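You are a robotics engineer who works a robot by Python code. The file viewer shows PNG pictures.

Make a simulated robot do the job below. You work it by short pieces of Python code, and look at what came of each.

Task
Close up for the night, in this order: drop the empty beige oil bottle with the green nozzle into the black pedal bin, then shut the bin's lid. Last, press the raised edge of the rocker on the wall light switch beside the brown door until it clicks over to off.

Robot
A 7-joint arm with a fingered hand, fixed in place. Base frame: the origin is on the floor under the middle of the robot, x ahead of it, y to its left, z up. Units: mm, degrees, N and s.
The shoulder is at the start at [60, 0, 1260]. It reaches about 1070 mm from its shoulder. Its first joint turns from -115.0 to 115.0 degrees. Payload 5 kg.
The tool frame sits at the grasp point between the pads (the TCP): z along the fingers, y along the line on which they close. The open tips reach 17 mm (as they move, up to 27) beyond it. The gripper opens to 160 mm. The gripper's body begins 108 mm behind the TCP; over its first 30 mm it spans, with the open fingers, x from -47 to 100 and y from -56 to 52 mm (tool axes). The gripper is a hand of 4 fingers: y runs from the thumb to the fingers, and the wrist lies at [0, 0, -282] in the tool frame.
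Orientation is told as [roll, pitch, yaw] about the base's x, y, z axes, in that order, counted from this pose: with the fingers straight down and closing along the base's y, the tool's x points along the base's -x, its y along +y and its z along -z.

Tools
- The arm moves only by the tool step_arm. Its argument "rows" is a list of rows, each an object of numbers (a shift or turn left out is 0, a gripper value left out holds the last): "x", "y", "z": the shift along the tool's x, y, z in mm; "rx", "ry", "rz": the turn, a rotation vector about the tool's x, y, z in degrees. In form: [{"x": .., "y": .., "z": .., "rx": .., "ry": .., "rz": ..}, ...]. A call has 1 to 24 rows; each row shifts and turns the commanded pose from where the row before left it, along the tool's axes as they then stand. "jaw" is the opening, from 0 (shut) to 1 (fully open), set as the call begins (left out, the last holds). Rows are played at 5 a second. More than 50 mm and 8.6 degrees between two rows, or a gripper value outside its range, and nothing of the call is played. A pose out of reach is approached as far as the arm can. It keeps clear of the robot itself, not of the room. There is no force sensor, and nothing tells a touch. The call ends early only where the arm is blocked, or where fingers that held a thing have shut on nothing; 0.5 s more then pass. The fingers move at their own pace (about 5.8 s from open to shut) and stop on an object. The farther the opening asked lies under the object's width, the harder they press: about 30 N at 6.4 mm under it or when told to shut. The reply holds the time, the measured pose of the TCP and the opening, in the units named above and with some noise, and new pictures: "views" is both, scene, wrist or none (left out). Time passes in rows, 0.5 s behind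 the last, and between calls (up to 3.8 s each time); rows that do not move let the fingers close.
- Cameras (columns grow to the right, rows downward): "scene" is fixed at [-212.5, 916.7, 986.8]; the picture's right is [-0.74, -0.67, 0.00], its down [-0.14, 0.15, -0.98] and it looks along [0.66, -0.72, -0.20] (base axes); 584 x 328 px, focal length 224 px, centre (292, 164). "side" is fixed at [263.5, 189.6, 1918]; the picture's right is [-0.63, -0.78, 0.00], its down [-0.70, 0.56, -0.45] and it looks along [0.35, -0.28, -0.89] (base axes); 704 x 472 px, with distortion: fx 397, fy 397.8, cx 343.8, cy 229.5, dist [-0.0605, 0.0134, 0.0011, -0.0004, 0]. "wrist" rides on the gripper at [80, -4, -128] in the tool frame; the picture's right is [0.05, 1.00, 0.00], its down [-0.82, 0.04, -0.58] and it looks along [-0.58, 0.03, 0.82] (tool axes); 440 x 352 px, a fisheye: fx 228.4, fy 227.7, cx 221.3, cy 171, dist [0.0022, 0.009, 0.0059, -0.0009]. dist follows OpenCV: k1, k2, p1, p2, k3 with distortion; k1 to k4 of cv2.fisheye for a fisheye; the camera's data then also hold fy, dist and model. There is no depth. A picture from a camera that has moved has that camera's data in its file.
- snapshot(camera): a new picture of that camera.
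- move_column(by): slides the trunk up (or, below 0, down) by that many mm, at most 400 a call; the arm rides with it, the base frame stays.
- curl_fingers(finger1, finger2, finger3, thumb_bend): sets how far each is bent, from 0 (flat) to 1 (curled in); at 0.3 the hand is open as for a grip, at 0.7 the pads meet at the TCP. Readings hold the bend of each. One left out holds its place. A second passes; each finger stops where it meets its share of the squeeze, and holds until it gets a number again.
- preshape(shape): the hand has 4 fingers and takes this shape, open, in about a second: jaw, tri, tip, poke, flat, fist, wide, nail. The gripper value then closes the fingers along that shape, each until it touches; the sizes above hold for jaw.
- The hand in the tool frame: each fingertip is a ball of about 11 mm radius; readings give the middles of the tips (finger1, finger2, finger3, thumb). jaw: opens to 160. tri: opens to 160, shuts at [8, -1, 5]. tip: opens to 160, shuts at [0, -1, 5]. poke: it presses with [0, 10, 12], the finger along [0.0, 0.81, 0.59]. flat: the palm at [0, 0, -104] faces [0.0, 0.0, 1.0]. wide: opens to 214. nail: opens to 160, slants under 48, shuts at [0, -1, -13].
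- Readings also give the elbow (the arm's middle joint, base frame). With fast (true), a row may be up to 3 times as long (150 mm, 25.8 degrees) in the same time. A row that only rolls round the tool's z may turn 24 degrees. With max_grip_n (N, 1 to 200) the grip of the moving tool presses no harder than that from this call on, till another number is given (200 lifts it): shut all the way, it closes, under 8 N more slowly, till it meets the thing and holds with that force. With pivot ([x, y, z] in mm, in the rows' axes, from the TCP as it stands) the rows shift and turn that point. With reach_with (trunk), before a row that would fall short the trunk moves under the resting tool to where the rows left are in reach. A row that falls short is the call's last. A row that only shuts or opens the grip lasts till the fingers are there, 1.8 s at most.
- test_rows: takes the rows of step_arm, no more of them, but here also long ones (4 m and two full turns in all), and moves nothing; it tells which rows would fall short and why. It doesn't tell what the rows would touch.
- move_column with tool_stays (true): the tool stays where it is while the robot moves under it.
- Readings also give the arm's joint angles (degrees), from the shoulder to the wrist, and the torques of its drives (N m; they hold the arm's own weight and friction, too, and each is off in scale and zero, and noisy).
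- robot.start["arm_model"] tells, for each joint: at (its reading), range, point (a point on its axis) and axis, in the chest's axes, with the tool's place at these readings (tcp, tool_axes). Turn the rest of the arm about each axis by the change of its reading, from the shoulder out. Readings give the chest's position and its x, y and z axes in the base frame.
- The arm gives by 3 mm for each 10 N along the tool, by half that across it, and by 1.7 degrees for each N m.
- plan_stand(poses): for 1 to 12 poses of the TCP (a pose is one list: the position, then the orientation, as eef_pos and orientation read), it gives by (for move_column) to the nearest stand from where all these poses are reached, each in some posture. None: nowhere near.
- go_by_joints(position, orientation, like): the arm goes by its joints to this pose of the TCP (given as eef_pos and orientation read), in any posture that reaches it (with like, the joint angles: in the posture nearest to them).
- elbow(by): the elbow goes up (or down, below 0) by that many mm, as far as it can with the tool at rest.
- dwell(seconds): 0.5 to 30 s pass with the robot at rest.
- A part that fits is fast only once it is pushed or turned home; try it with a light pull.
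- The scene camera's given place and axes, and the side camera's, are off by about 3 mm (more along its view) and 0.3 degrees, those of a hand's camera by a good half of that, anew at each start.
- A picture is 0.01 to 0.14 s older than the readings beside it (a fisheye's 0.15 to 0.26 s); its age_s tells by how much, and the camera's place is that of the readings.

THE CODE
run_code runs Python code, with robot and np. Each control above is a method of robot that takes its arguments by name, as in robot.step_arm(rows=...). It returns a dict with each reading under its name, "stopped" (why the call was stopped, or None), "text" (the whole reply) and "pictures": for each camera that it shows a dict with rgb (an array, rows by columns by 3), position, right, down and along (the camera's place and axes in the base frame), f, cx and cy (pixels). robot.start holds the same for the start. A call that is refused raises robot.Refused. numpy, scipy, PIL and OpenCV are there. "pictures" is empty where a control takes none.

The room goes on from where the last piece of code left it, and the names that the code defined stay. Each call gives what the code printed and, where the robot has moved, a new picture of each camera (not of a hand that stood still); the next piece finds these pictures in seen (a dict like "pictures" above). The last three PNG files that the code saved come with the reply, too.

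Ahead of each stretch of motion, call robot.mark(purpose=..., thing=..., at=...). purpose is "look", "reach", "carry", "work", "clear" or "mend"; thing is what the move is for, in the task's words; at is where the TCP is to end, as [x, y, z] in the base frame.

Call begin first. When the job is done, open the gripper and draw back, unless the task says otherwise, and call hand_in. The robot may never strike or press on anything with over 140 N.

Request:
begin()

```text
The code runs in /workdir/runs/start0.
clock: 0.0
eef_pos: [524.0, -146.9, 1332.6]
orientation: [0.0, 0.0, 0.0]
width: 159.8
shape: jaw
bend: [0.3, 0.3, 0.3, 0.3]
fingertips: [[30.3, 90.2, 7.2], [-0.6, 90.0, 7.1], [-29.5, 90.2, 7.0], [0.1, -91.9, 3.4]]
joint angles: [2.8, 8.3, -16.7, 91.0, -27.2, 97.3, -139.3]
joint torques: [0.99, -14.63, -0.11, -9.65, -0.05, 0.37, 0.02]
elbow: [154.8, -15.9, 1636.5]
trunk travel left (down, up): [-869.0, 121.0]
chest position: [-0.2, 0.8, 1260.3]
chest axes: [[1.0, 0.0, 0.0], [0.0, 1.0, 0.0], [0.0, 0.0, 1.0]]
at 0 s; pictures: scene, wrist, side
```

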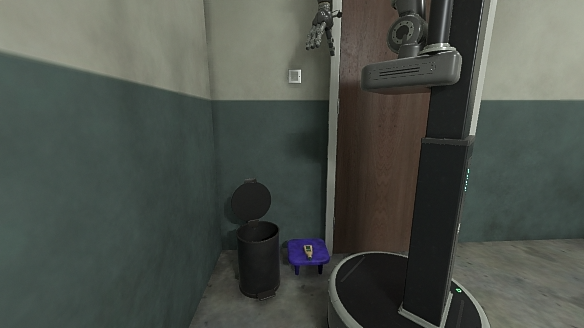

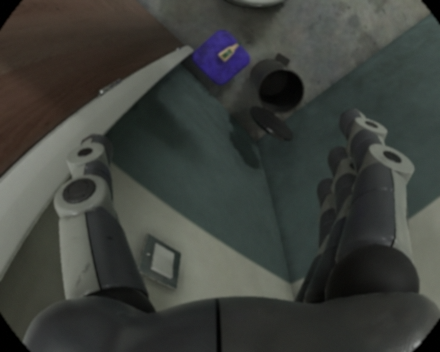

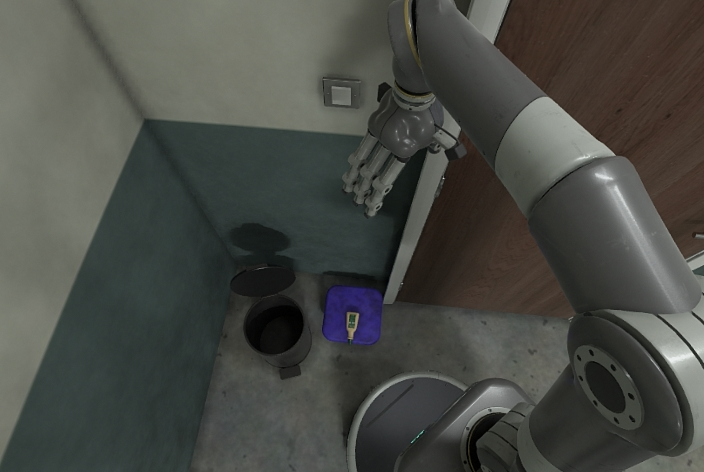

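```python
import cv2, json
from PIL import Image
S=robot.start
for k,v in S.items():
    if k!='pictures': print(k,v)
for c,p in S['pictures'].items():
    print(c,{k:v for k,v in p.items() if k!='rgb'})
def crop(p,box,s,name):
    im=p['rgb'] if isinstance(p,dict) else p
    x0,y0,x1,y1=box
    o=cv2.resize(im[y0:y1,x0:x1],None,fx=s,fy=s,interpolation=cv2.INTER_CUBIC)
    Image.fromarray(o).save(name)
P=S['pictures']
crop(P['scene'],(210,165,350,315),7,'a.png')
crop(P['side'],(215,250,400,390),6,'b.png')
crop(P['side'],(310,65,380,120),14,'c.png')
```

```text
stopped None
text clock: 0.0
eef_pos: [524.0, -146.9, 1332.6]
orientation: [0.0, 0.0, 0.0]
width: 159.8
shape: jaw
bend: [0.3, 0.3, 0.3, 0.3]
fingertips: [[30.3, 90.2, 7.2], [-0.6, 90.0, 7.1], [-29.5, 90.2, 7.0], [0.1, -91.9, 3.4]]
joint angles: [2.8, 8.3, -16.7, 91.0, -27.2, 97.3, -139.3]
joint torques: [0.99, -14.63, -0.11, -9.65, -0.05, 0.37, 0.02]
elbow: [154.8, -15.9, 1636.5]
trunk travel left (down, up): [-869.0, 121.0]
chest position: [-0.2, 0.8, 1260.3]
chest axes: [[1.0, 0.0, 0.0], [0.0, 1.0, 0.0], [0.0, 0.0, 1.0]]
clock 0.0
eef_pos [524.0, -146.9, 1332.6]
orientation [0.0, 0.0, 0.0]
width 159.8
shape jaw
bend [0.3, 0.3, 0.3, 0.3]
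fingertips [[30.3, 90.2, 7.2], [-0.6, 90.0, 7.1], [-29.5, 90.2, 7.0], [0.1, -91.9, 3.4]]
joint angles [2.8, 8.3, -16.7, 91.0, -27.2, 97.3, -139.3]
joint torques [0.99, -14.63, -0.11, -9.65, -0.05, 0.37, 0.02]
elbow [154.8, -15.9, 1636.5]
trunk travel left (down, up) [-869.0, 121.0]
chest position [-0.2, 0.8, 1260.3]
chest axes [[1.0, 0.0, 0.0], [0.0, 1.0, 0.0], [0.0, 0.0, 1.0]]
arm_model {'at': [2.75, 8.3, -16.69, 90.95, -27.21, 97.31, -139.27], 'range': [[-112.0, 112.0], [-18.0, 155.0], [-147.0, 147.0], [2.0, 147.0], [-164.0, 164.0], [-164.0, 164.0], [-172.0, 172.0]], 'point': [[60.0, 0.0, -99.9], [60.0, 0.0, 0.1], [76.7, -0.9, 114.9], [152.6, -15.9, 377.4], [276.0, -58.2, 397.0], [524.7, -147.0, 355.6], [524.7, -147.0, 285.6]], 'axis': [[0.0, 0.0, -1.0], [0.048, 0.9988, 0.0], [0.1442, -0.007, 0.9895], [0.3298, 0.9431, -0.0414], [0.9304, -0.3322, -0.1548], [0.6561, 0.5651, -0.5001], [0.0, 0.0, -1.0]], 'slides': [False, False, False, False, False, False, False], 'tcp': [524.7, -147.0, 73.9], 'tool_axes': [[-1.0, -0.0001, 0.0], [-0.0001, 1.0, 0.0], [0.0, 0.0, -1.0]]}
scene {'position': array([-212.5,  916.7,  986.8]), 'right': array([-0.7393, -0.6734,  0.    ]), 'down': array([-0.1372,  0.1506, -0.979 ]), 'along': array([ 0.6593, -0.7238, -0.2037]), 'f': 224.4, 'cx': 292.0, 'cy': 164.0, 'age_s': 0.081}
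wrist {'position': array([ 445. , -152.1, 1462.3]), 'right': array([-5.300e-02,  9.986e-01, -2.000e-04]), 'down': array([0.8147, 0.0433, 0.5782]), 'along': array([ 0.5775,  0.0305, -0.8159]), 'f': 228.4, 'cx': 221.3, 'cy': 171.0, 'fy': 227.7, 'dist': array([ 0.0022,  0.009 ,  0.0059, -0.0009]), 'model': 'fisheye', 'age_s': 0.196}
side {'position': array([ 263.5,  189.6, 1918. ]), 'right': array([-0.626 , -0.7799,  0.    ]), 'down': array([-0.6967,  0.5592, -0.4492]), 'along': array([ 0.3503, -0.2812, -0.8934]), 'f': 397.0, 'cx': 343.8, 'cy': 229.5, 'fy': 397.8, 'dist': array([-0.0605,  0.0134,  0.0011, -0.0004,  0.    ]), 'model': 'radial', 'age_s': 0.085}
at 0 s; pictures: a.png, b.png, c.png
```

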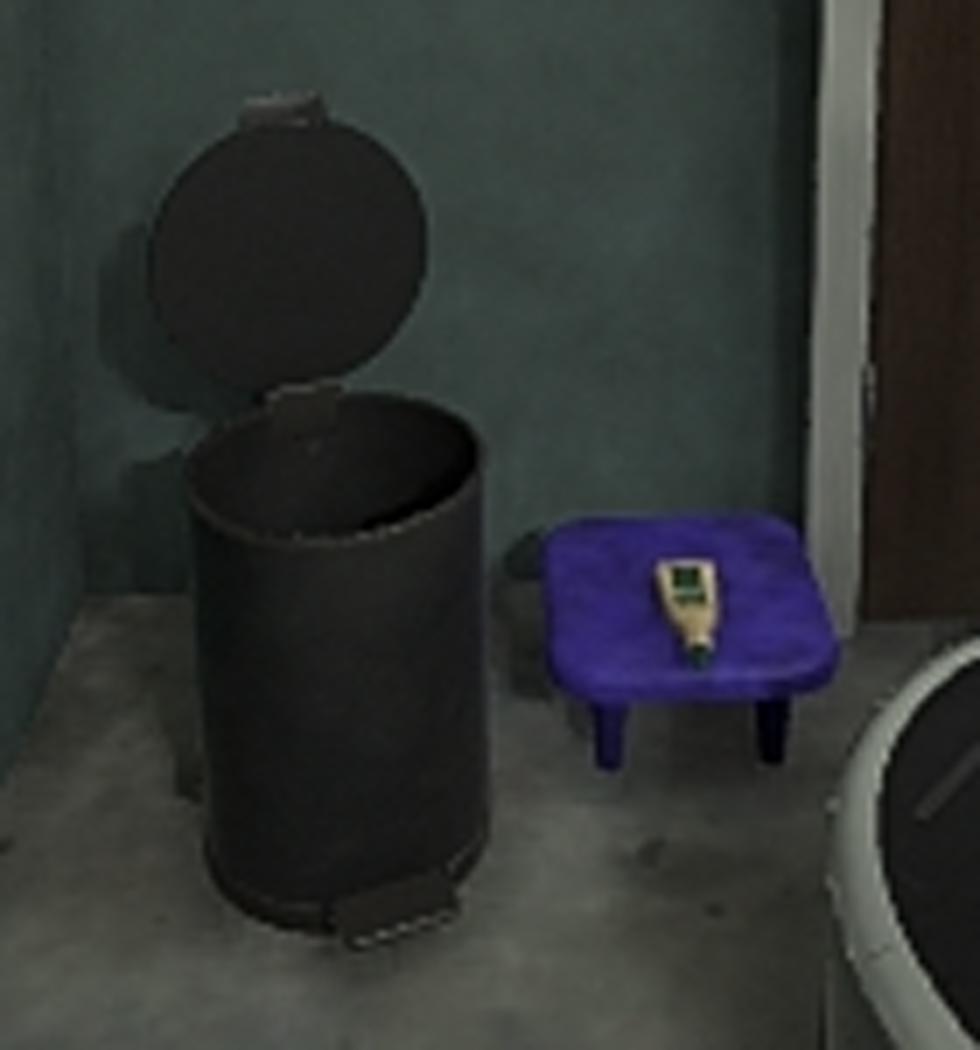

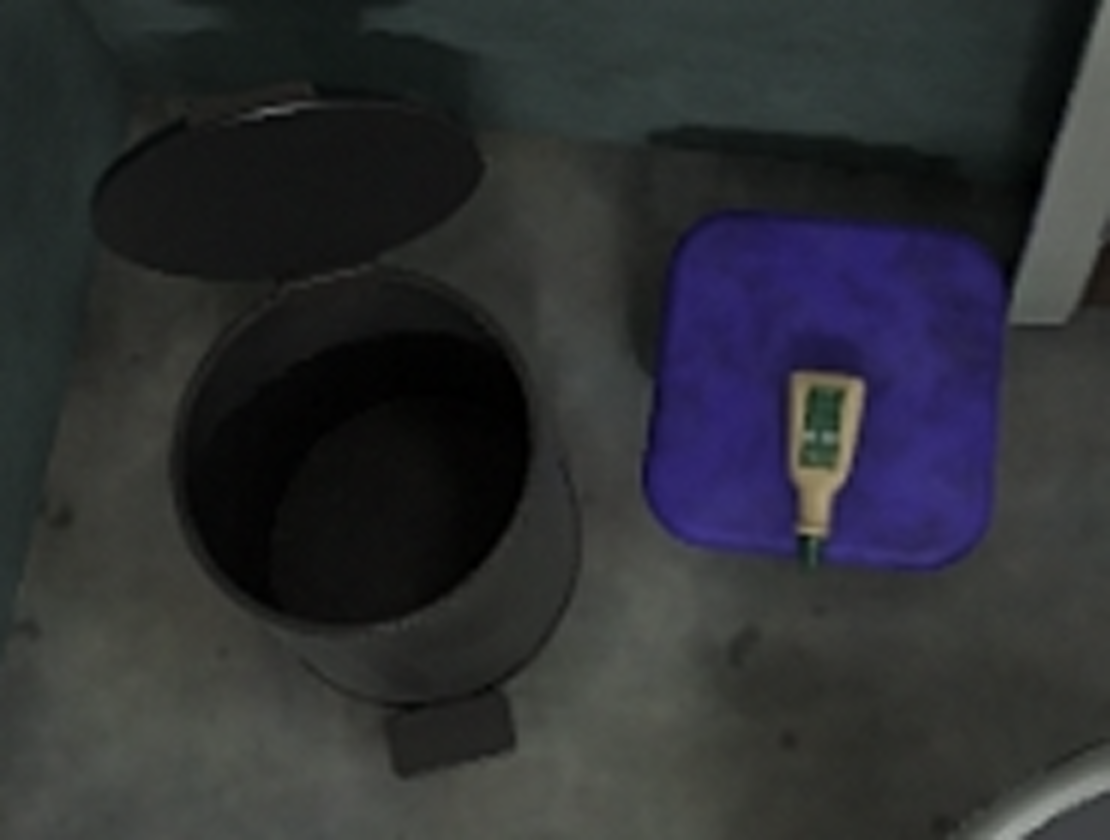

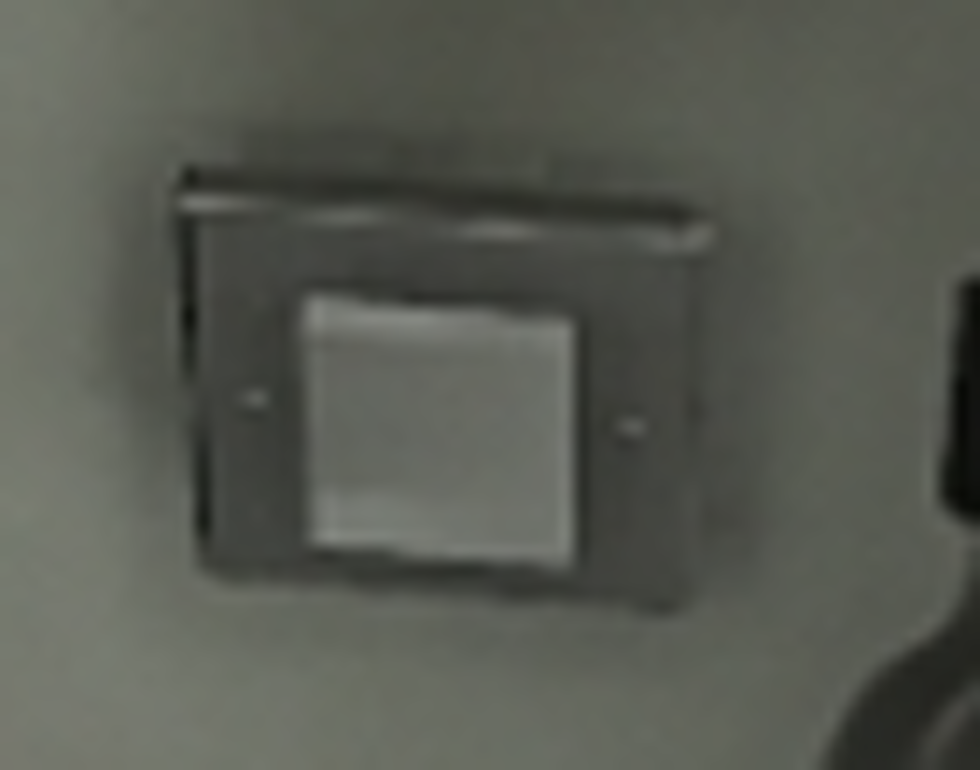

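```python
from scipy.spatial.transform import Rotation as Rot, Slerp
from scipy.optimize import least_squares
np.set_printoptions(precision=1,suppress=True,linewidth=160)
def K(p): return np.array([[p['f'],0,p['cx']],[0,p.get('fy',p['f']),p['cy']],[0,0,1.]])
def Rc(p): return np.array([p['right'],p['down'],p['along']],float)
def ray(p,uv):
    pt=np.array(uv,float).reshape(1,1,2)
    m=p.get('model')
    if m=='fisheye': n=cv2.fisheye.undistortPoints(pt,K(p),np.array(p['dist'],float)).ravel()
    elif m=='radial': n=cv2.undistortPoints(pt,K(p),np.array(p['dist'],float)).ravel()
    else: n=np.array([(uv[0]-p['cx'])/p['f'],(uv[1]-p['cy'])/p['f']])
    d=Rc(p).T@np.array([n[0],n[1],1.]); return np.array(p['position'],float),d/np.linalg.norm(d)
def proj(p,X):
    X=np.atleast_2d(np.array(X,float)); c=(X-p['position'])@Rc(p).T
    m=p.get('model')
    if m=='fisheye':
        r=np.hypot(c[:,0],c[:,1]); th=np.arctan2(r,c[:,2]); k=p['dist']
        td=th*(1+k[0]*th**2+k[1]*th**4+k[2]*th**6+k[3]*th**8)
        return np.c_[p['cx']+p['f']*td*c[:,0]/r,p['cy']+p['fy']*td*c[:,1]/r]
    d=np.array(p['dist'],float) if m=='radial' else np.zeros(5)
    return cv2.projectPoints(c,np.zeros(3),np.zeros(3),K(p),d)[0].reshape(-1,2)
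def tri(*obs):
    A=np.zeros((3,3));b=np.zeros(3);rs=[ray(p,uv) for p,uv in obs]
    for o,d in rs:
        M=np.eye(3)-np.outer(d,d);A+=M;b+=M@o
    X=np.linalg.solve(A,b)
    return X,[round(float(np.linalg.norm(np.cross(X-o,d))),1) for o,d in rs]
def onz(p,uv,z):
    o,d=ray(p,uv); return o+d*(z-o[2])/d[2]
def avg(cam,n=8):
    ps=[robot.snapshot(camera=cam)['pictures'][cam] for _ in range(n)]
    p=dict(ps[-1]); p['fl']=np.mean([q['rgb'].astype(float) for q in ps],0); p['rgb']=p['fl'].round().astype(np.uint8)
    for k in ('position','right','down','along'): p[k]=np.mean([q[k] for q in ps],0)
    return p
A0={c:avg(c) for c in ('scene','side','wrist')}
def zoom(p,box,s,name,g=1.0,pts=None,grid=10,gain=1):
    im=p.get('fl',p['rgb']).astype(np.float32)
    x0,y0,x1,y1=box
    o=cv2.resize(im[y0:y1,x0:x1],None,fx=s,fy=s,interpolation=cv2.INTER_CUBIC)
    o=(255*np.clip(o*gain/255,0,1)**g).astype(np.uint8).copy()
    if grid:
        for x in range((x0//grid+1)*grid,x1,grid):
            u=int((x-x0+.5)*s); cv2.line(o,(u,0),(u,8),(255,255,0),1); cv2.putText(o,str(x),(u-12,20),0,.38,(255,255,0),1)
        for y in range((y0//grid+1)*grid,y1,grid):
            v=int((y-y0+.5)*s); cv2.line(o,(0,v),(8,v),(255,255,0),1); cv2.putText(o,str(y),(10,v+4),0,.38,(255,255,0),1)
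    if pts is not None:
        for u,v in proj(p,pts):
            if np.isfinite(u) and abs(u)<5000 and abs(v)<5000: cv2.circle(o,(int((u-x0+.5)*s),int((v-y0+.5)*s)),2,(255,0,0),-1)
    Image.fromarray(o).save(name)
def un(box,s,u,v): return (box[0]+u/s-.5,box[1]+v/s-.5)
sc=lambda u,v:(A0['scene'],un((210,165),7,u,v))
sd=lambda u,v:(A0['side'],un((215,250),6,u,v))
print('bottle base L',tri(sc(657,562),sd(792,373)))
print('bottle base R',tri(sc(716,561),sd(864,379)))
print('neck end',tri(sc(699,645),sd(812,533)))
print('tip',tri(sc(701,664),sd(808,571)))
print('pedal FL',tri(sc(352,946),sd(400,777)))
print('pedal FR',tri(sc(458,911),sd(516,747)))
print('tab L',tri(sc(245,100),sd(168,104)))
print('tab R',tri(sc(320,94),sd(310,84)))
print('hinge L',tri(sc(268,398),sd(280,288)))
print('hinge R',tri(sc(342,386),sd(378,262)))
print('corner',onz(*sc(85,596),0),onz(*sd(130,105),0))
print('frame',onz(*sc(850,637),0),onz(*sd(1065,323),0))
zoom(A0['scene'],(210,165,350,315),7,'a.png',g=.6)
zoom(A0['side'],(215,250,400,390),6,'b.png',g=.6)
zoom(A0['wrist'],(170,10,320,160),7,'c.png',g=.6)
```

```text
bottle base L (array([ 621.6, -111.2,  175.1]), [1.7, 1.7])
bottle base R (array([ 584.1, -150.8,  173.7]), [0.9, 0.9])
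neck end (array([523.1, -49.7, 164.8]), [2.4, 2.4])
tip (array([504.4, -29.8, 165.3]), [3.2, 3.2])
pedal FL (array([589.9, 286. ,  51.3]), [0.3, 0.3])
pedal FR (array([555.2, 207.2,  50. ]), [2.4, 2.4])
tab L (array([876.4, 148.2, 625.9]), [2.3, 2.3])
tab R (array([843.2,  82.4, 622.2]), [6.6, 6.6])
hinge L (array([844.8, 155.3, 362.1]), [2.1, 2.1])
hinge R (array([819.5,  92.9, 359.4]), [2.3, 2.3])
corner [1221.1  138.7    0. ] [1195.7  157.     0. ]
frame [ 565.1 -358.7    0. ] [ 547.1 -344.6    0. ]
at 0 s; pictures: a.png, b.png, c.png
```

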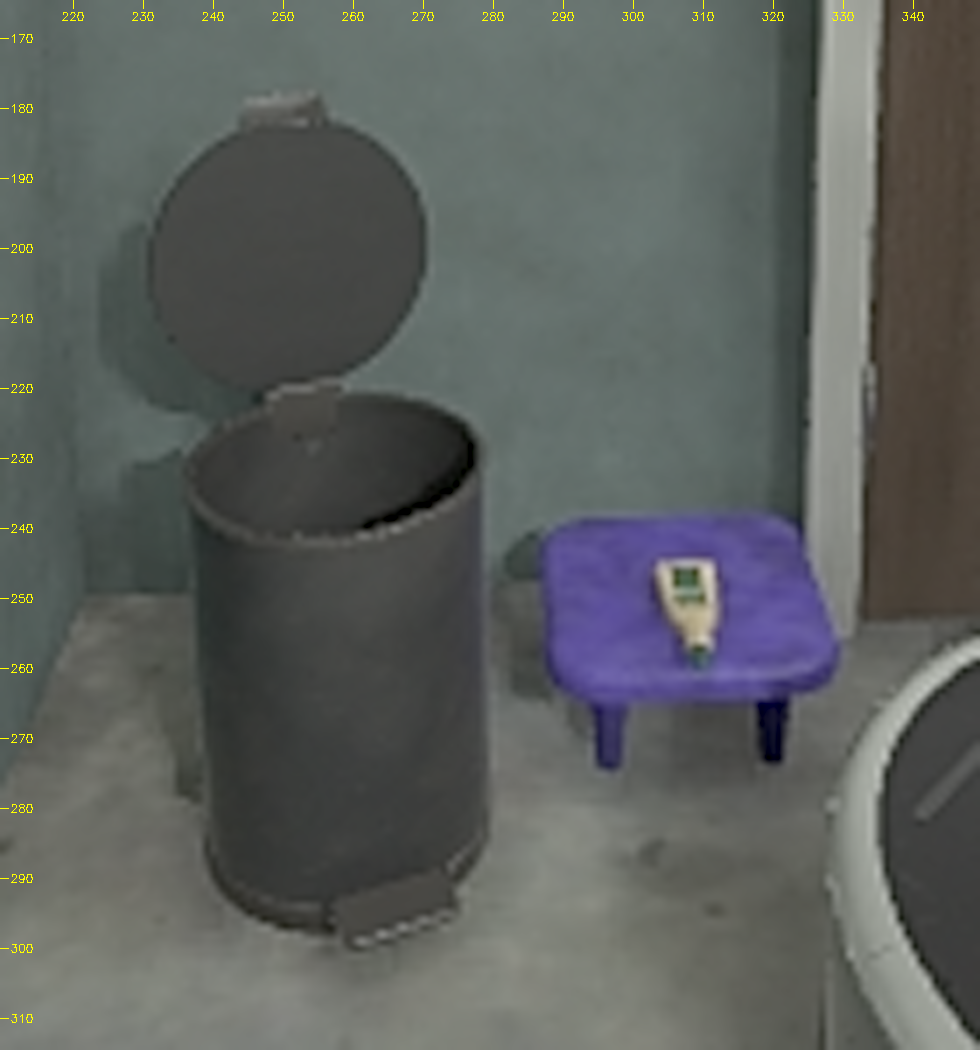

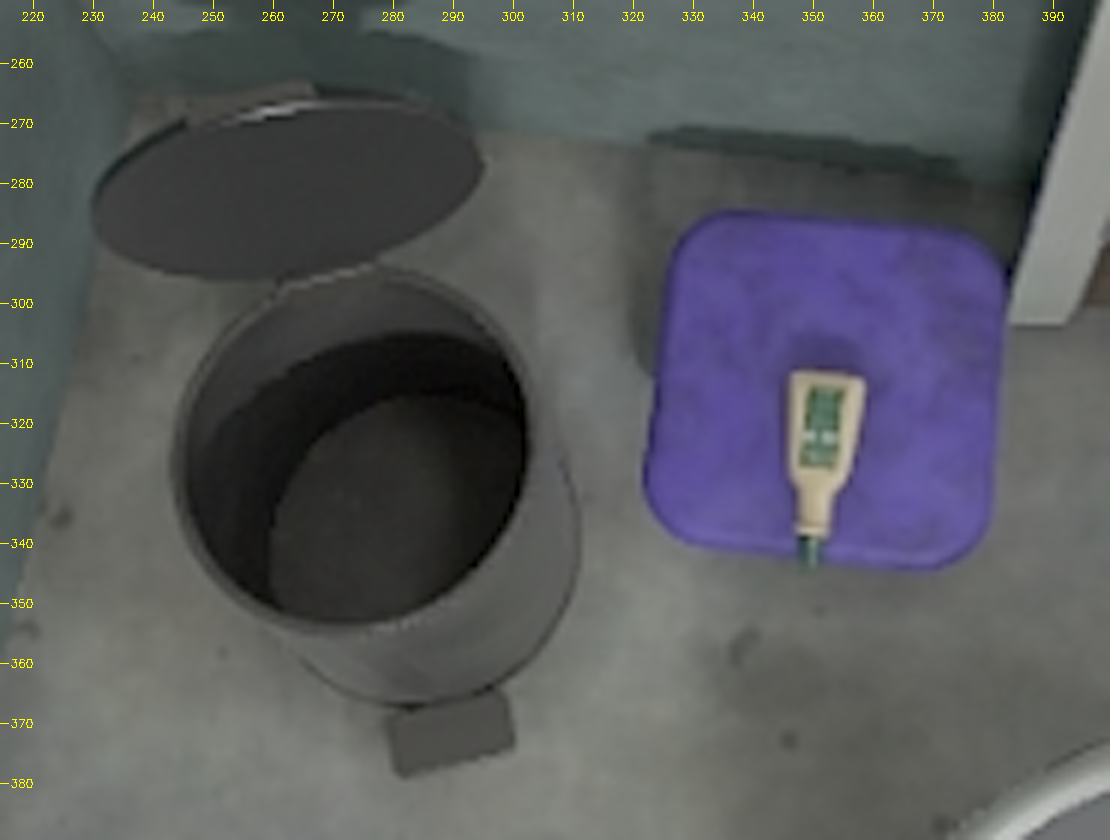

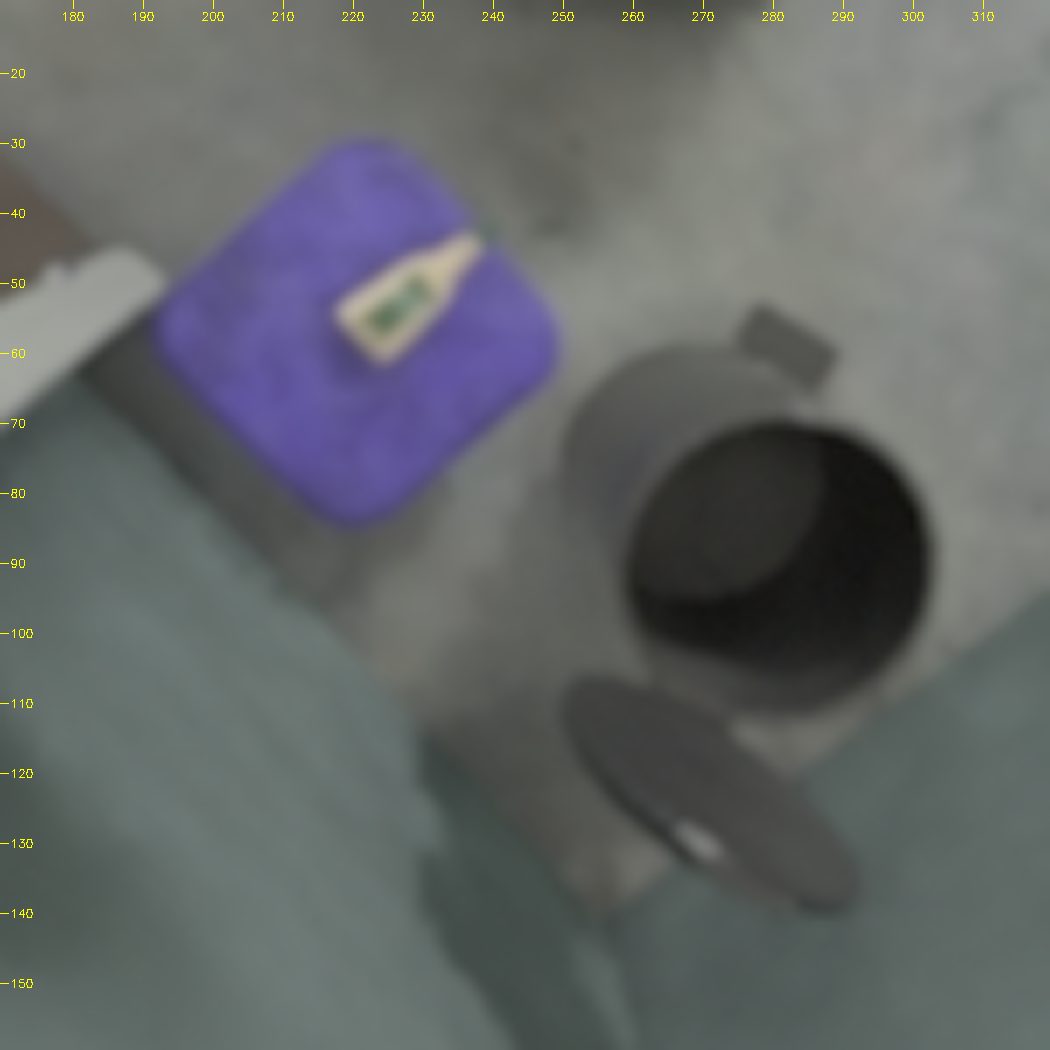

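```python
wr=lambda u,v:(A0['wrist'],un((170,10),7,u,v))
rim=[sc(187,475),sc(230,527),sc(320,546),sc(400,533),sc(460,492),sc(482,452),sc(440,402),sc(380,392),sc(230,422),
     sd(170,465),sd(200,565),sd(270,622),sd(340,633),sd(430,610),sd(510,530),sd(537,430),sd(505,330),sd(430,272),sd(215,345),
     wr(780,416),wr(938,555),wr(622,575),wr(790,718)]
def f(x): return [np.linalg.norm(onz(p,uv,x[2])[:2]-x[:2])-x[3] for p,uv in rim]
r=least_squares(f,[720,180,360,120]);print('rim',r.x,r.fun); BIN=r.x
lid=[sc(148,270),sc(170,185),sc(230,132),sc(340,122),sc(405,165),sc(428,240),sc(400,330),sc(350,376),sc(230,382),sc(170,340),
     sd(92,210),sd(130,258),sd(220,281),sd(400,250),sd(460,205),sd(484,165),sd(440,115),sd(360,102),sd(200,130),sd(125,170),
     wr(560,710),wr(600,676),wr(700,710),wr(800,800),wr(858,885),wr(820,914),wr(620,785)]
def lidax(a,t):
    u=np.array([np.cos(a),np.sin(a),0]); h=np.array([-np.sin(a),np.cos(a),0]); up=np.cos(t)*np.array([0,0,1.])+np.sin(t)*u
    return u,h,up,np.cross(h,up)
def f(x):
    n=lidax(x[3],x[4])[3]; out=[]
    for p,uv in lid:
        o,d=ray(p,uv); X=o+d*((x[:3]-o)@n)/(d@n); e=X-x[:3]; e=e*(1-x[5]/np.linalg.norm(e)); 
        tn=np.cross(n,X-x[:3]); w=np.cross(tn,d); w/=np.linalg.norm(w)
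        out.append(e@w)
    return out
r=least_squares(f,[845,120,490,-.4,.1,120]);print('lid',r.x[:3],np.degrees(r.x[3:5]),r.x[5],r.fun); LID=r.x
print('stool',tri(sc(660,513),sd(845,218),wr(245,440)), tri(sc(700,680),sd(815,550),wr(485,245)))
print('bottle',tri(sc(657,562),sd(792,373),wr(385,365)),tri(sc(716,561),sd(864,379),wr(333,312)),tri(sc(699,645),sd(812,533),wr(475,240)))
zoom(A0['scene'],(280,60,312,92),28,'a.png',g=1,grid=5)
zoom(A0['side'],(315,70,370,115),18,'b.png',g=1,grid=5,gain=1.5)
zoom(A0['wrist'],(130,225,195,300),13,'c.png',g=1,grid=5,gain=1.8)
```

```text
rim [727.4 172.7 352.4 121.6] [  1.1   1.7   7.    4.6  -8.4  -6.    5.6   3.9   3.4   1.3   3.    3.2   0.7  -0.4  -2.6  -1.9   0.3   2.4  -1.9   1.4  -9.    3.8 -13.1]
lid [849.  116.5 480.2] [-26.4   4.5] 124.1309863200098 [ 3.9  6.8  5.4  0.9 -0.7 -5.5 -4.5 -1.7 -2.2  3.  -2.4  0.8  4.6  5.3  0.2  0.7 -0.8 -2.9 -6.7 -7.7 10.   2.2  4.3 -4.1 -9.2 -1.   4.4]
stool (array([ 700.3, -227.9,  142.3]), [11.9, 3.8, 9.4]) (array([519.7, -49.5, 131.7]), [3.7, 4.6, 2.2])
bottle (array([ 623.9, -118.4,  168.6]), [4.9, 5.5, 7.1]) (array([ 585.3, -159.4,  166.8]), [5.5, 6.6, 9.8]) (array([521.8, -54.9, 160.9]), [6.7, 3.2, 8.8])
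at 0 s; pictures: a.png, b.png, c.png
```

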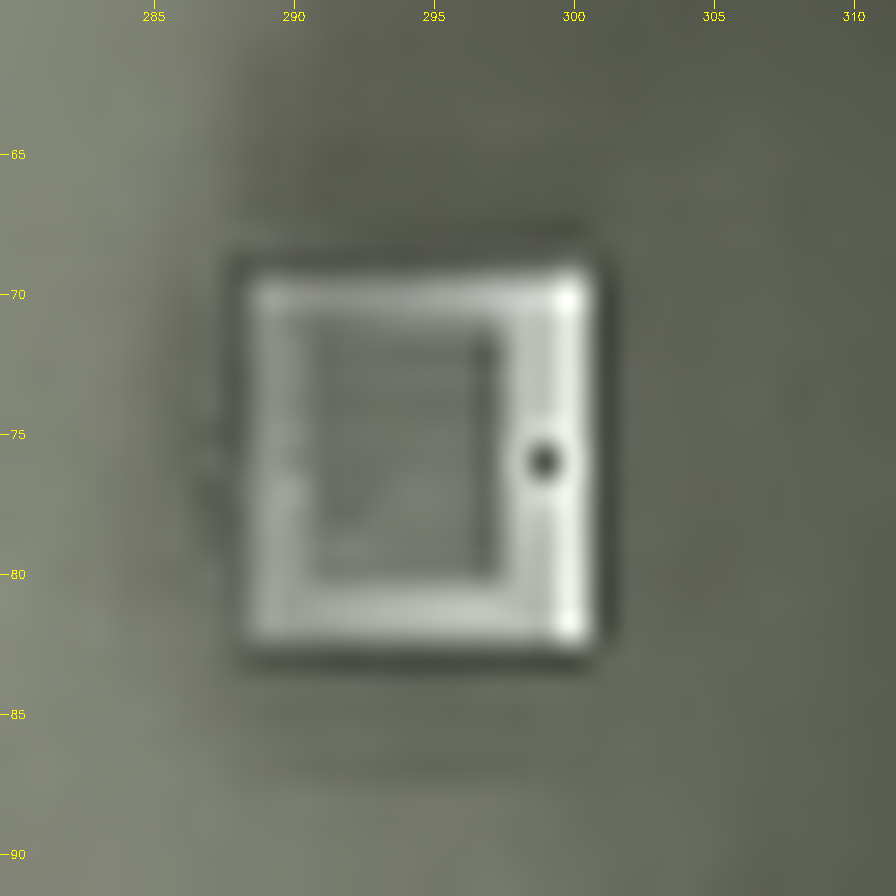

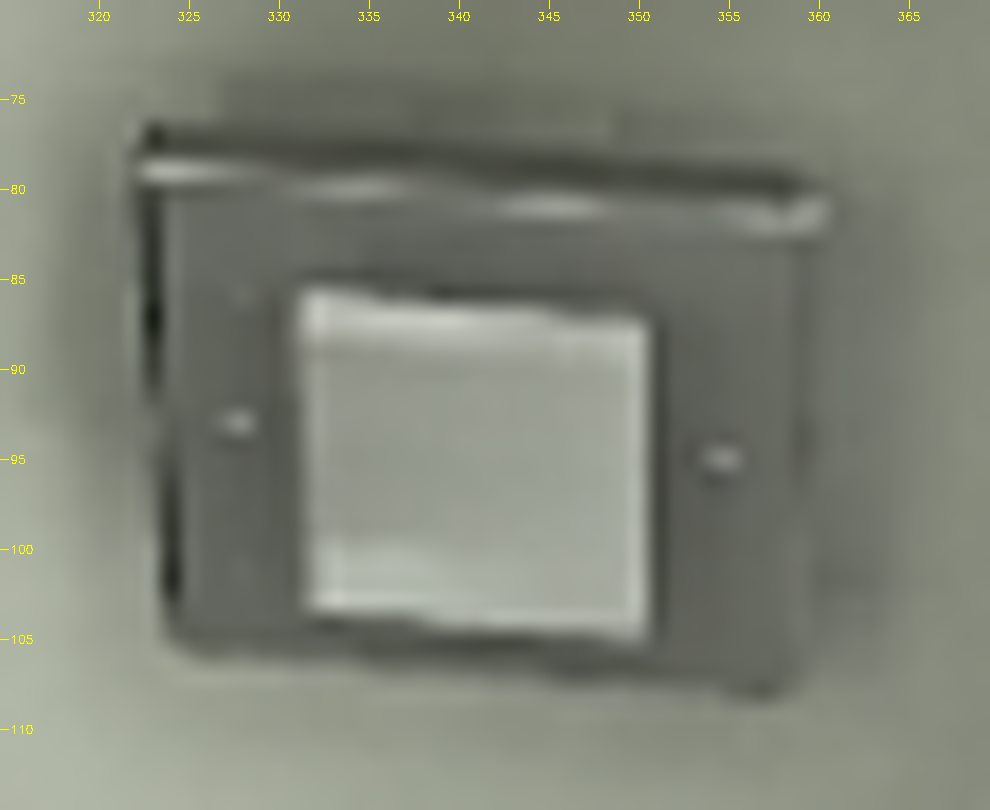

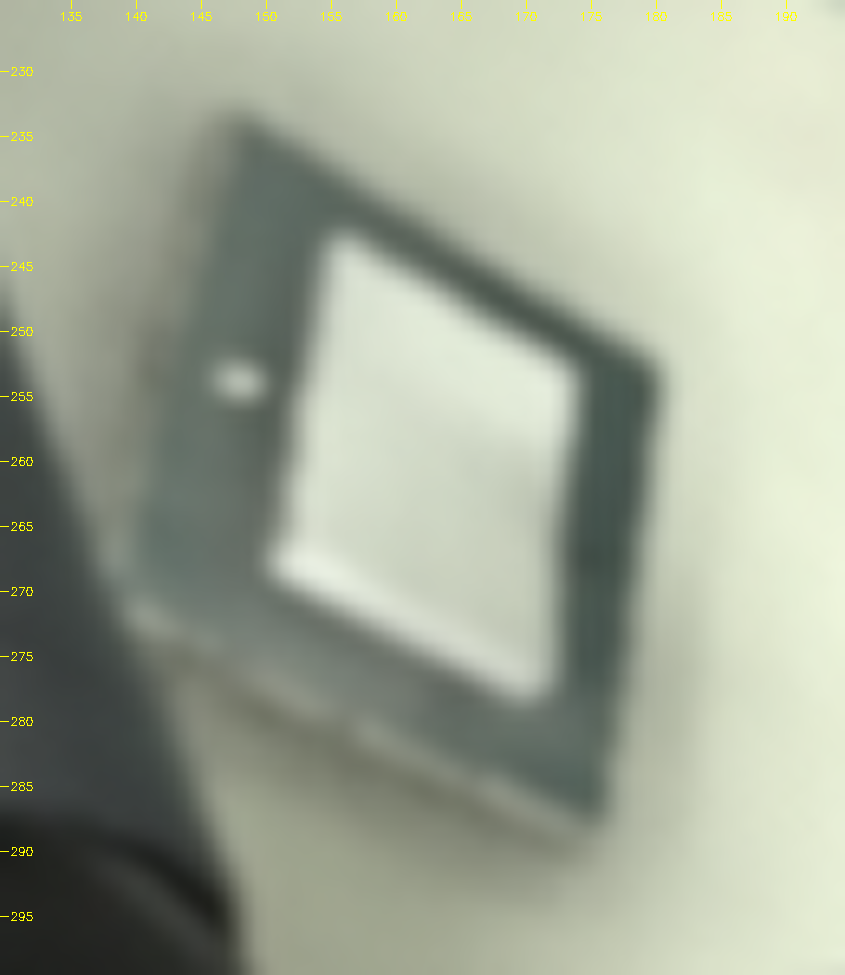

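```python
Sc,Sd,W0=A0['scene'],A0['side'],A0['wrist']
for n,a,b,c in [('TL',(288.2,69.2),(322.3,79),(175.8,288)),('TR',(300.7,69.2),(360,81.7),(139.5,271)),('BL',(288.2,82.5),(324,105),(180.7,252.3)),('BR',(300.7,82.5),(358.8,108),(148,232.7)),('screwR',(299,76),(354.6,95),(148,253.8)),
   ('rBL',(290.6,80.4),(331.6,103.5),(174.5,252.3)),('rBR',(297.5,80.4),(350.5,105),(155,241.8)),('rTL',(290.6,71),(331.2,88),(172,276)),('rTR',(297.5,71),(350.7,89.5),(151,266))]:
    print(n,tri((Sc,a),(Sd,b),(W0,c)),tri((Sc,a),(Sd,b)))
print('paint line', tri((Sc,(211,99.5)),(Sd,(145,118.5)),(W0,(292,283))))
z=tri((Sc,(211,99.5)),(Sd,(145,118.5)),(W0,(292,283)))[0][2]
print(onz(Sd,(360,135.5),z),onz(Sd,(250,126.5),z),onz(Sd,(145,118.5),z),onz(Sd,(10,440),z), onz(W0,(118,168),z))
print('base edge',[onz(Sd,uv,250) for uv in [(347,450),(362,405),(395,378),(425,372),(460,381)]])
print([onz(Sc,uv,250) for uv in [(329,285),(340,262),(370,252),(345,316)]])
for yaw in (-45,135,45):
  print(yaw,robot.plan_stand(poses=[[575,-105,160,0,0,yaw],[720,175,470,0,0,yaw]]))
```

```text
TL (array([ 837.3, -208.4, 1285.4]), [7.5, 2.6, 6.1]) (array([ 834.9, -202.8, 1288.1]), [4.0, 4.0])
TR (array([ 777.7, -264.4, 1287.6]), [7.8, 4.3, 3.8]) (array([ 776.8, -261.1, 1288.9]), [5.8, 5.8])
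BL (array([ 837.1, -208.4, 1204.5]), [7.6, 2.3, 6.1]) (array([ 835.5, -203.4, 1207.2]), [4.2, 4.2])
BR (array([ 777.3, -265.7, 1206. ]), [8.4, 3.4, 5.5]) (array([ 776.5, -261.2, 1207.8]), [5.5, 5.5])
screwR (array([ 786.3, -258.6, 1246.1]), [8.2, 4.0, 5.1]) (array([ 784.9, -253.8, 1247.7]), [5.6, 5.6])
rBL (array([ 821.5, -217.6, 1216.5]), [9.7, 3.6, 6.6]) (array([ 820. , -212.4, 1219.3]), [6.2, 6.2])
rBR (array([ 789.6, -250.2, 1217.3]), [10.1, 4.0, 7.2]) (array([ 788.1, -243.9, 1219.8]), [6.3, 6.3])
rTL (array([ 816.7, -213.9, 1271.9]), [10.8, 4.6, 7.0]) (array([ 814.3, -207.6, 1274.9]), [7.1, 7.1])
rTR (array([ 785. , -245.4, 1272.8]), [10.9, 4.6, 7.6]) (array([ 782.9, -238.4, 1275.4]), [6.9, 6.9])
paint line (array([1196.3,  147.4, 1097.1]), [5.2, 3.5, 2.7])
[ 774.7 -275.6 1097.1] [ 984.   -65.9 1097.1] [1194.8  144.1 1097.1] [ 634.6  705.  1097.1] [ 707.2 -353.7 1097.1]
base edge [array([194.6, 229.3, 250. ]), array([279.8,  85.6, 250. ]), array([273.9, -80.8, 250. ]), array([ 214.8, -189.8,  250. ]), array([ 100.8, -274.7,  250. ])]
[array([254.2, 157.7, 250. ]), array([302.5, -19.5, 250. ]), array([ 224.5, -210.3,  250. ]), array([120.5, 253. , 250. ])]
-45 {'stopped': None, 'text': 'by: -500.0', 'by': -500.0, 'pictures': {}}
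135 {'stopped': None, 'text': 'by: -500.0', 'by': -500.0, 'pictures': {}}
45 {'stopped': None, 'text': 'by: -500.0', 'by': -500.0, 'pictures': {}}
at 0 s; pictures: scene, wrist, side
```

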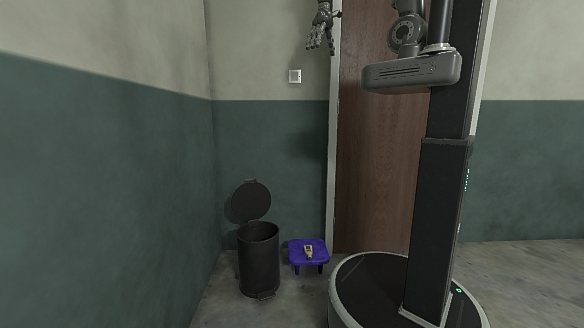

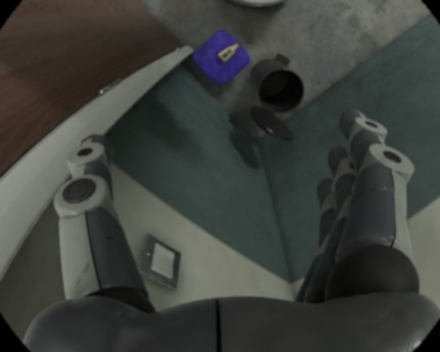

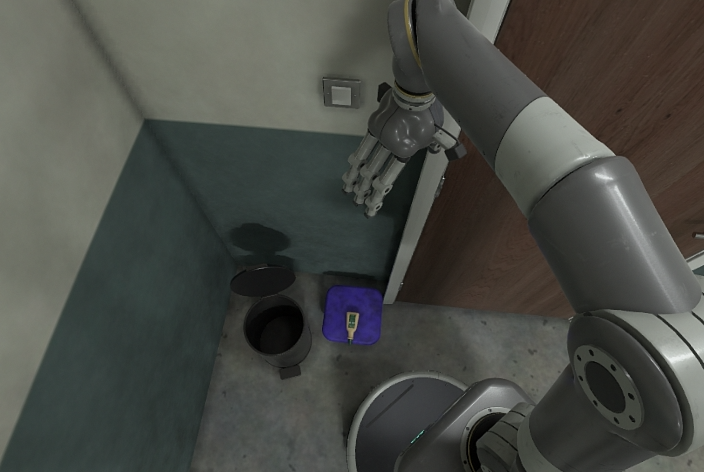

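```python
R0=np.diag([-1.,1,-1])
def RR(o): return Rot.from_euler('xyz',o,degrees=True).as_matrix()@R0
def OO(R): return Rot.from_matrix(R@R0.T).as_euler('xyz',degrees=True)
last=dict(S)
def note(r,show=True):
    global last
    if 'eef_pos' in r: last=r
    if show: print({k:r.get(k) for k in ('stopped','clock','eef_pos','orientation','width','joint angles','joint torques','elbow','chest position','bend','fingertips')})
    return r
def cur(): return np.array(last['eef_pos'],float),RR(last['orientation'])
def rows_of(poses,start=None):
    p,R=start if start is not None else cur(); rows=[]
    for q,Q in poses:
        d=R.T@(np.array(q)-p); w=Rot.from_matrix(R.T@Q).as_rotvec(degrees=True)
        rows.append(dict(zip(('x','y','z','rx','ry','rz'),map(float,np.r_[d,w])))); p,R=np.array(q,float),Q
    return rows
from scipy.interpolate import PchipInterpolator
def path(keys,v=40,w=7,start=None,ease=True):
    ks=[start if start is not None else cur()]+[(np.array(p,float),R) for p,R in keys]
    t=[0]
    for (a,A),(b,B) in zip(ks,ks[1:]):
        t.append(t[-1]+max(np.linalg.norm(b-a)/v,np.degrees(Rot.from_matrix(A.T@B).magnitude())/w,1e-3))
    P=PchipInterpolator(t,np.array([k[0] for k in ks])); Q=Slerp(t,Rot.from_matrix([k[1] for k in ks]))
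    n=int(np.ceil(t[-1]))
    st=np.ones(n) if not ease or n<3 else np.r_[.5,np.ones(n-1),.6,.3]
    ts=np.minimum(np.cumsum(st)/st.sum()*t[-1],t[-1])
    return [(P(s),Q(s).as_matrix()) for s in ts]
robot.mark(purpose='reach',thing='beige oil bottle',at=[575,-107,162])
r=note(robot.move_column(by=-400))
print(robot.test_rows(rows=rows_of([([570,-105,320],RR([0,0,-45])),([575,-107,160],RR([0,0,-45]))]))['text'])
```

```text
{'stopped': None, 'clock': 5.3, 'eef_pos': [524.6, -147.9, 933.8], 'orientation': [0.0, 0.0, 0.0], 'width': 159.8, 'joint angles': [2.2, 8.3, -17.4, 90.9, -27.2, 97.4, -139.4], 'joint torques': [1.11, -14.42, 0.19, -9.79, -0.09, 0.45, -0.05], 'elbow': [150.2, -14.2, 1237.9], 'chest position': [0.2, 0.6, 859.7], 'bend': [0.3, 0.3, 0.3, 0.3], 'fingertips': [[30.3, 90.2, 7.2], [-0.6, 90.0, 7.1], [-29.5, 90.2, 7.0], [0.1, -91.9, 3.4]]}
every row is in reach
fingertips at the last pose, as now bent (base frame): [[618.0, -21.0, 153.0], [639.0, -42.0, 153.0], [660.0, -64.0, 153.0], [510.0, -171.0, 156.0]]
at 5 s; pictures: scene, wrist, side
```

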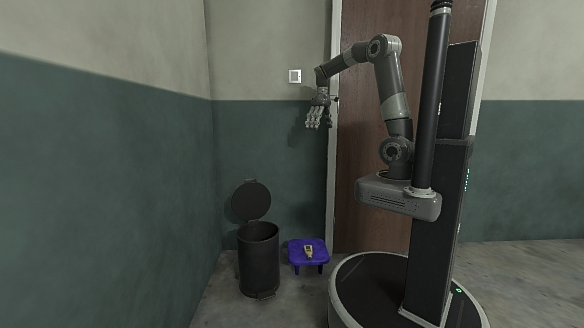

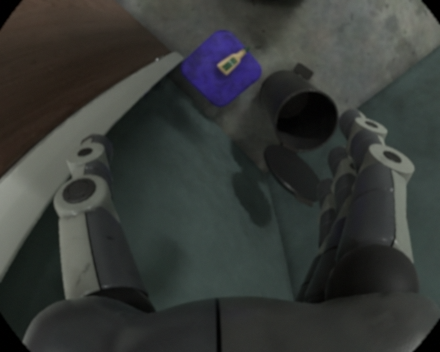

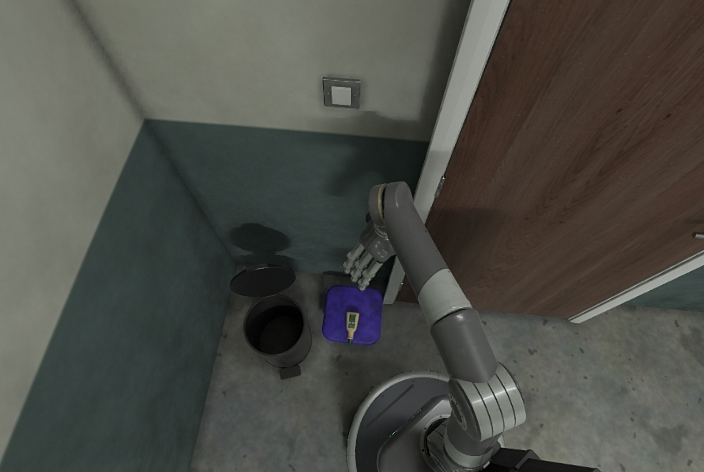

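```python
W1=avg('wrist',6)
G=RR([0,0,-45])
L=RR([0,-45,-25]); print(L[:,2]*100)
seq=[([570,-105,320],G),([575,-107,155],G),([575,-107,420],G),([720,175,440],G),([720,175,370],G),([760,160,660],RR([0,-30,-25])),([895,95,670],L),([895,95,570],L),([760,160,570],L),([650,210,400],RR([0,-20,-25]))]
print(robot.test_rows(rows=rows_of(seq))['text'])
zoom(W1,(170,20,350,210),5,'a.png',g=.6)
```

```text
[ 64.1 -29.9 -70.7]
every row is in reach
fingertips at the last pose, as now bent (base frame): [[665.0, 303.0, 383.0], [690.0, 292.0, 393.0], [716.0, 280.0, 404.0], [613.0, 127.0, 396.0]]
at 5 s; pictures: scene, wrist, side, a.png
```

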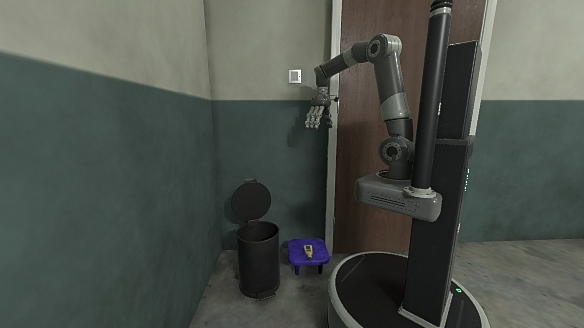

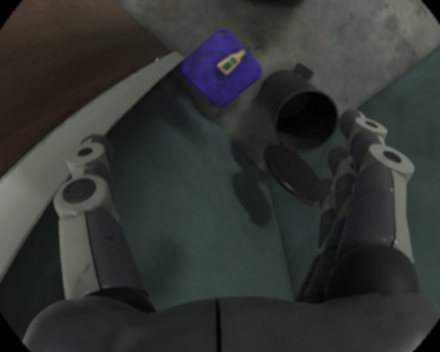

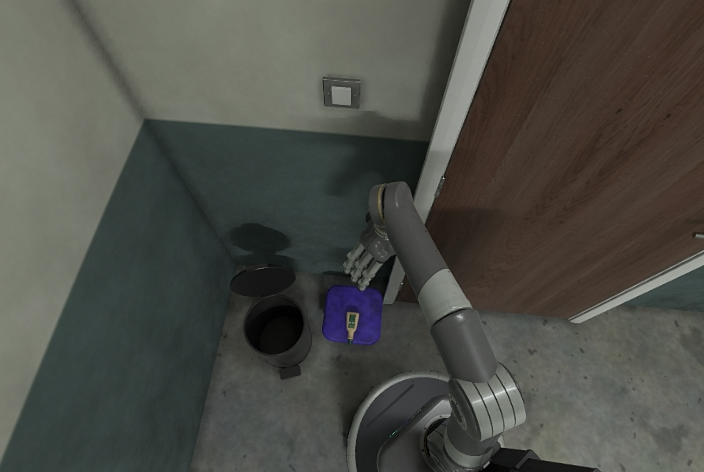

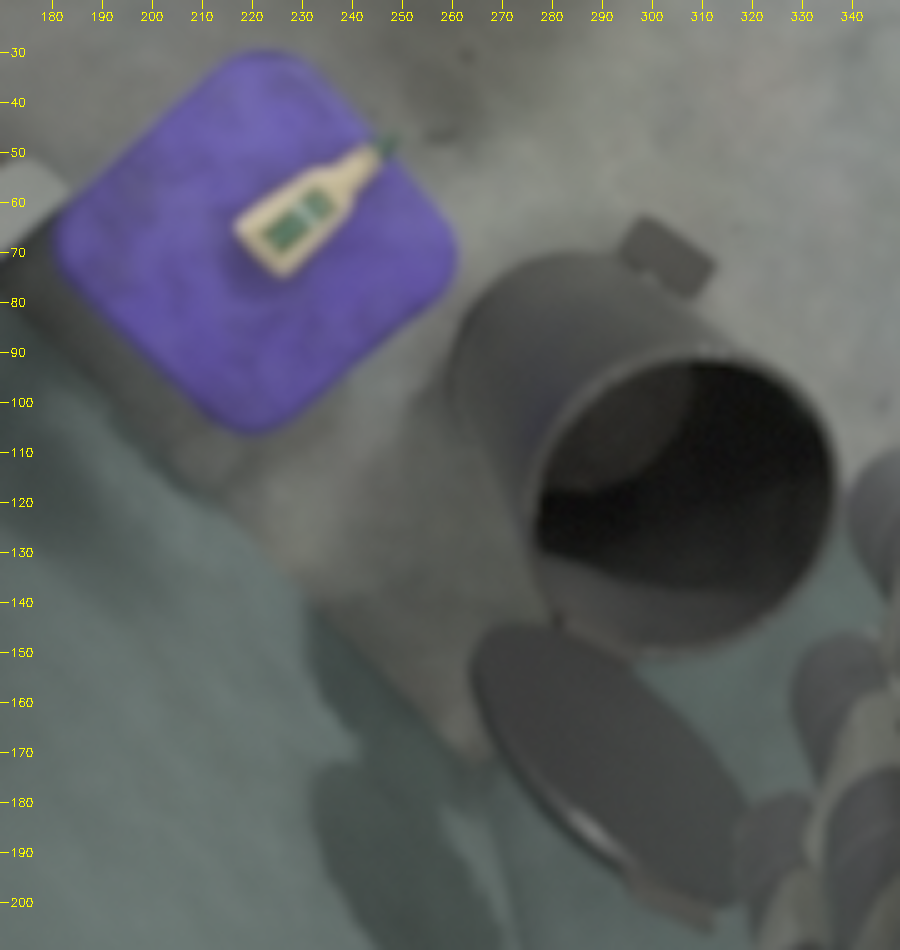

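```python
robot.mark(purpose='reach',thing='beige oil bottle',at=[576,-109,255])
ps=path([([576,-109,255],G)],v=44)
r=note(robot.step_arm(rows=rows_of(ps),jaw=0.6))
W2=avg('wrist',6); S2=avg('scene',6)
zoom(W2,(110,20,330,220),5,'a.png',g=.7)
zoom(S2,(270,180,350,285),9,'b.png',g=.6)
```

```text
{'stopped': None, 'clock': 9.5, 'eef_pos': [575.9, -108.2, 255.5], 'orientation': [0.0, -0.2, -45.0], 'width': 95.1, 'joint angles': [5.1, 77.8, -8.2, 87.4, 23.8, 19.4, -84.4], 'joint torques': [0.75, -24.26, -1.68, -4.1, -0.22, 0.38, 0.0], 'elbow': [442.5, -40.4, 904.6], 'chest position': [0.2, 0.6, 860.1], 'bend': [0.46, 0.46, 0.46, 0.46], 'fingertips': [[30.2, 57.9, 6.3], [0.3, 58.0, 5.5], [-29.6, 57.9, 6.6], [-0.9, -59.7, 3.2]]}
at 9 s; pictures: scene, wrist, side, a.png, b.png
```

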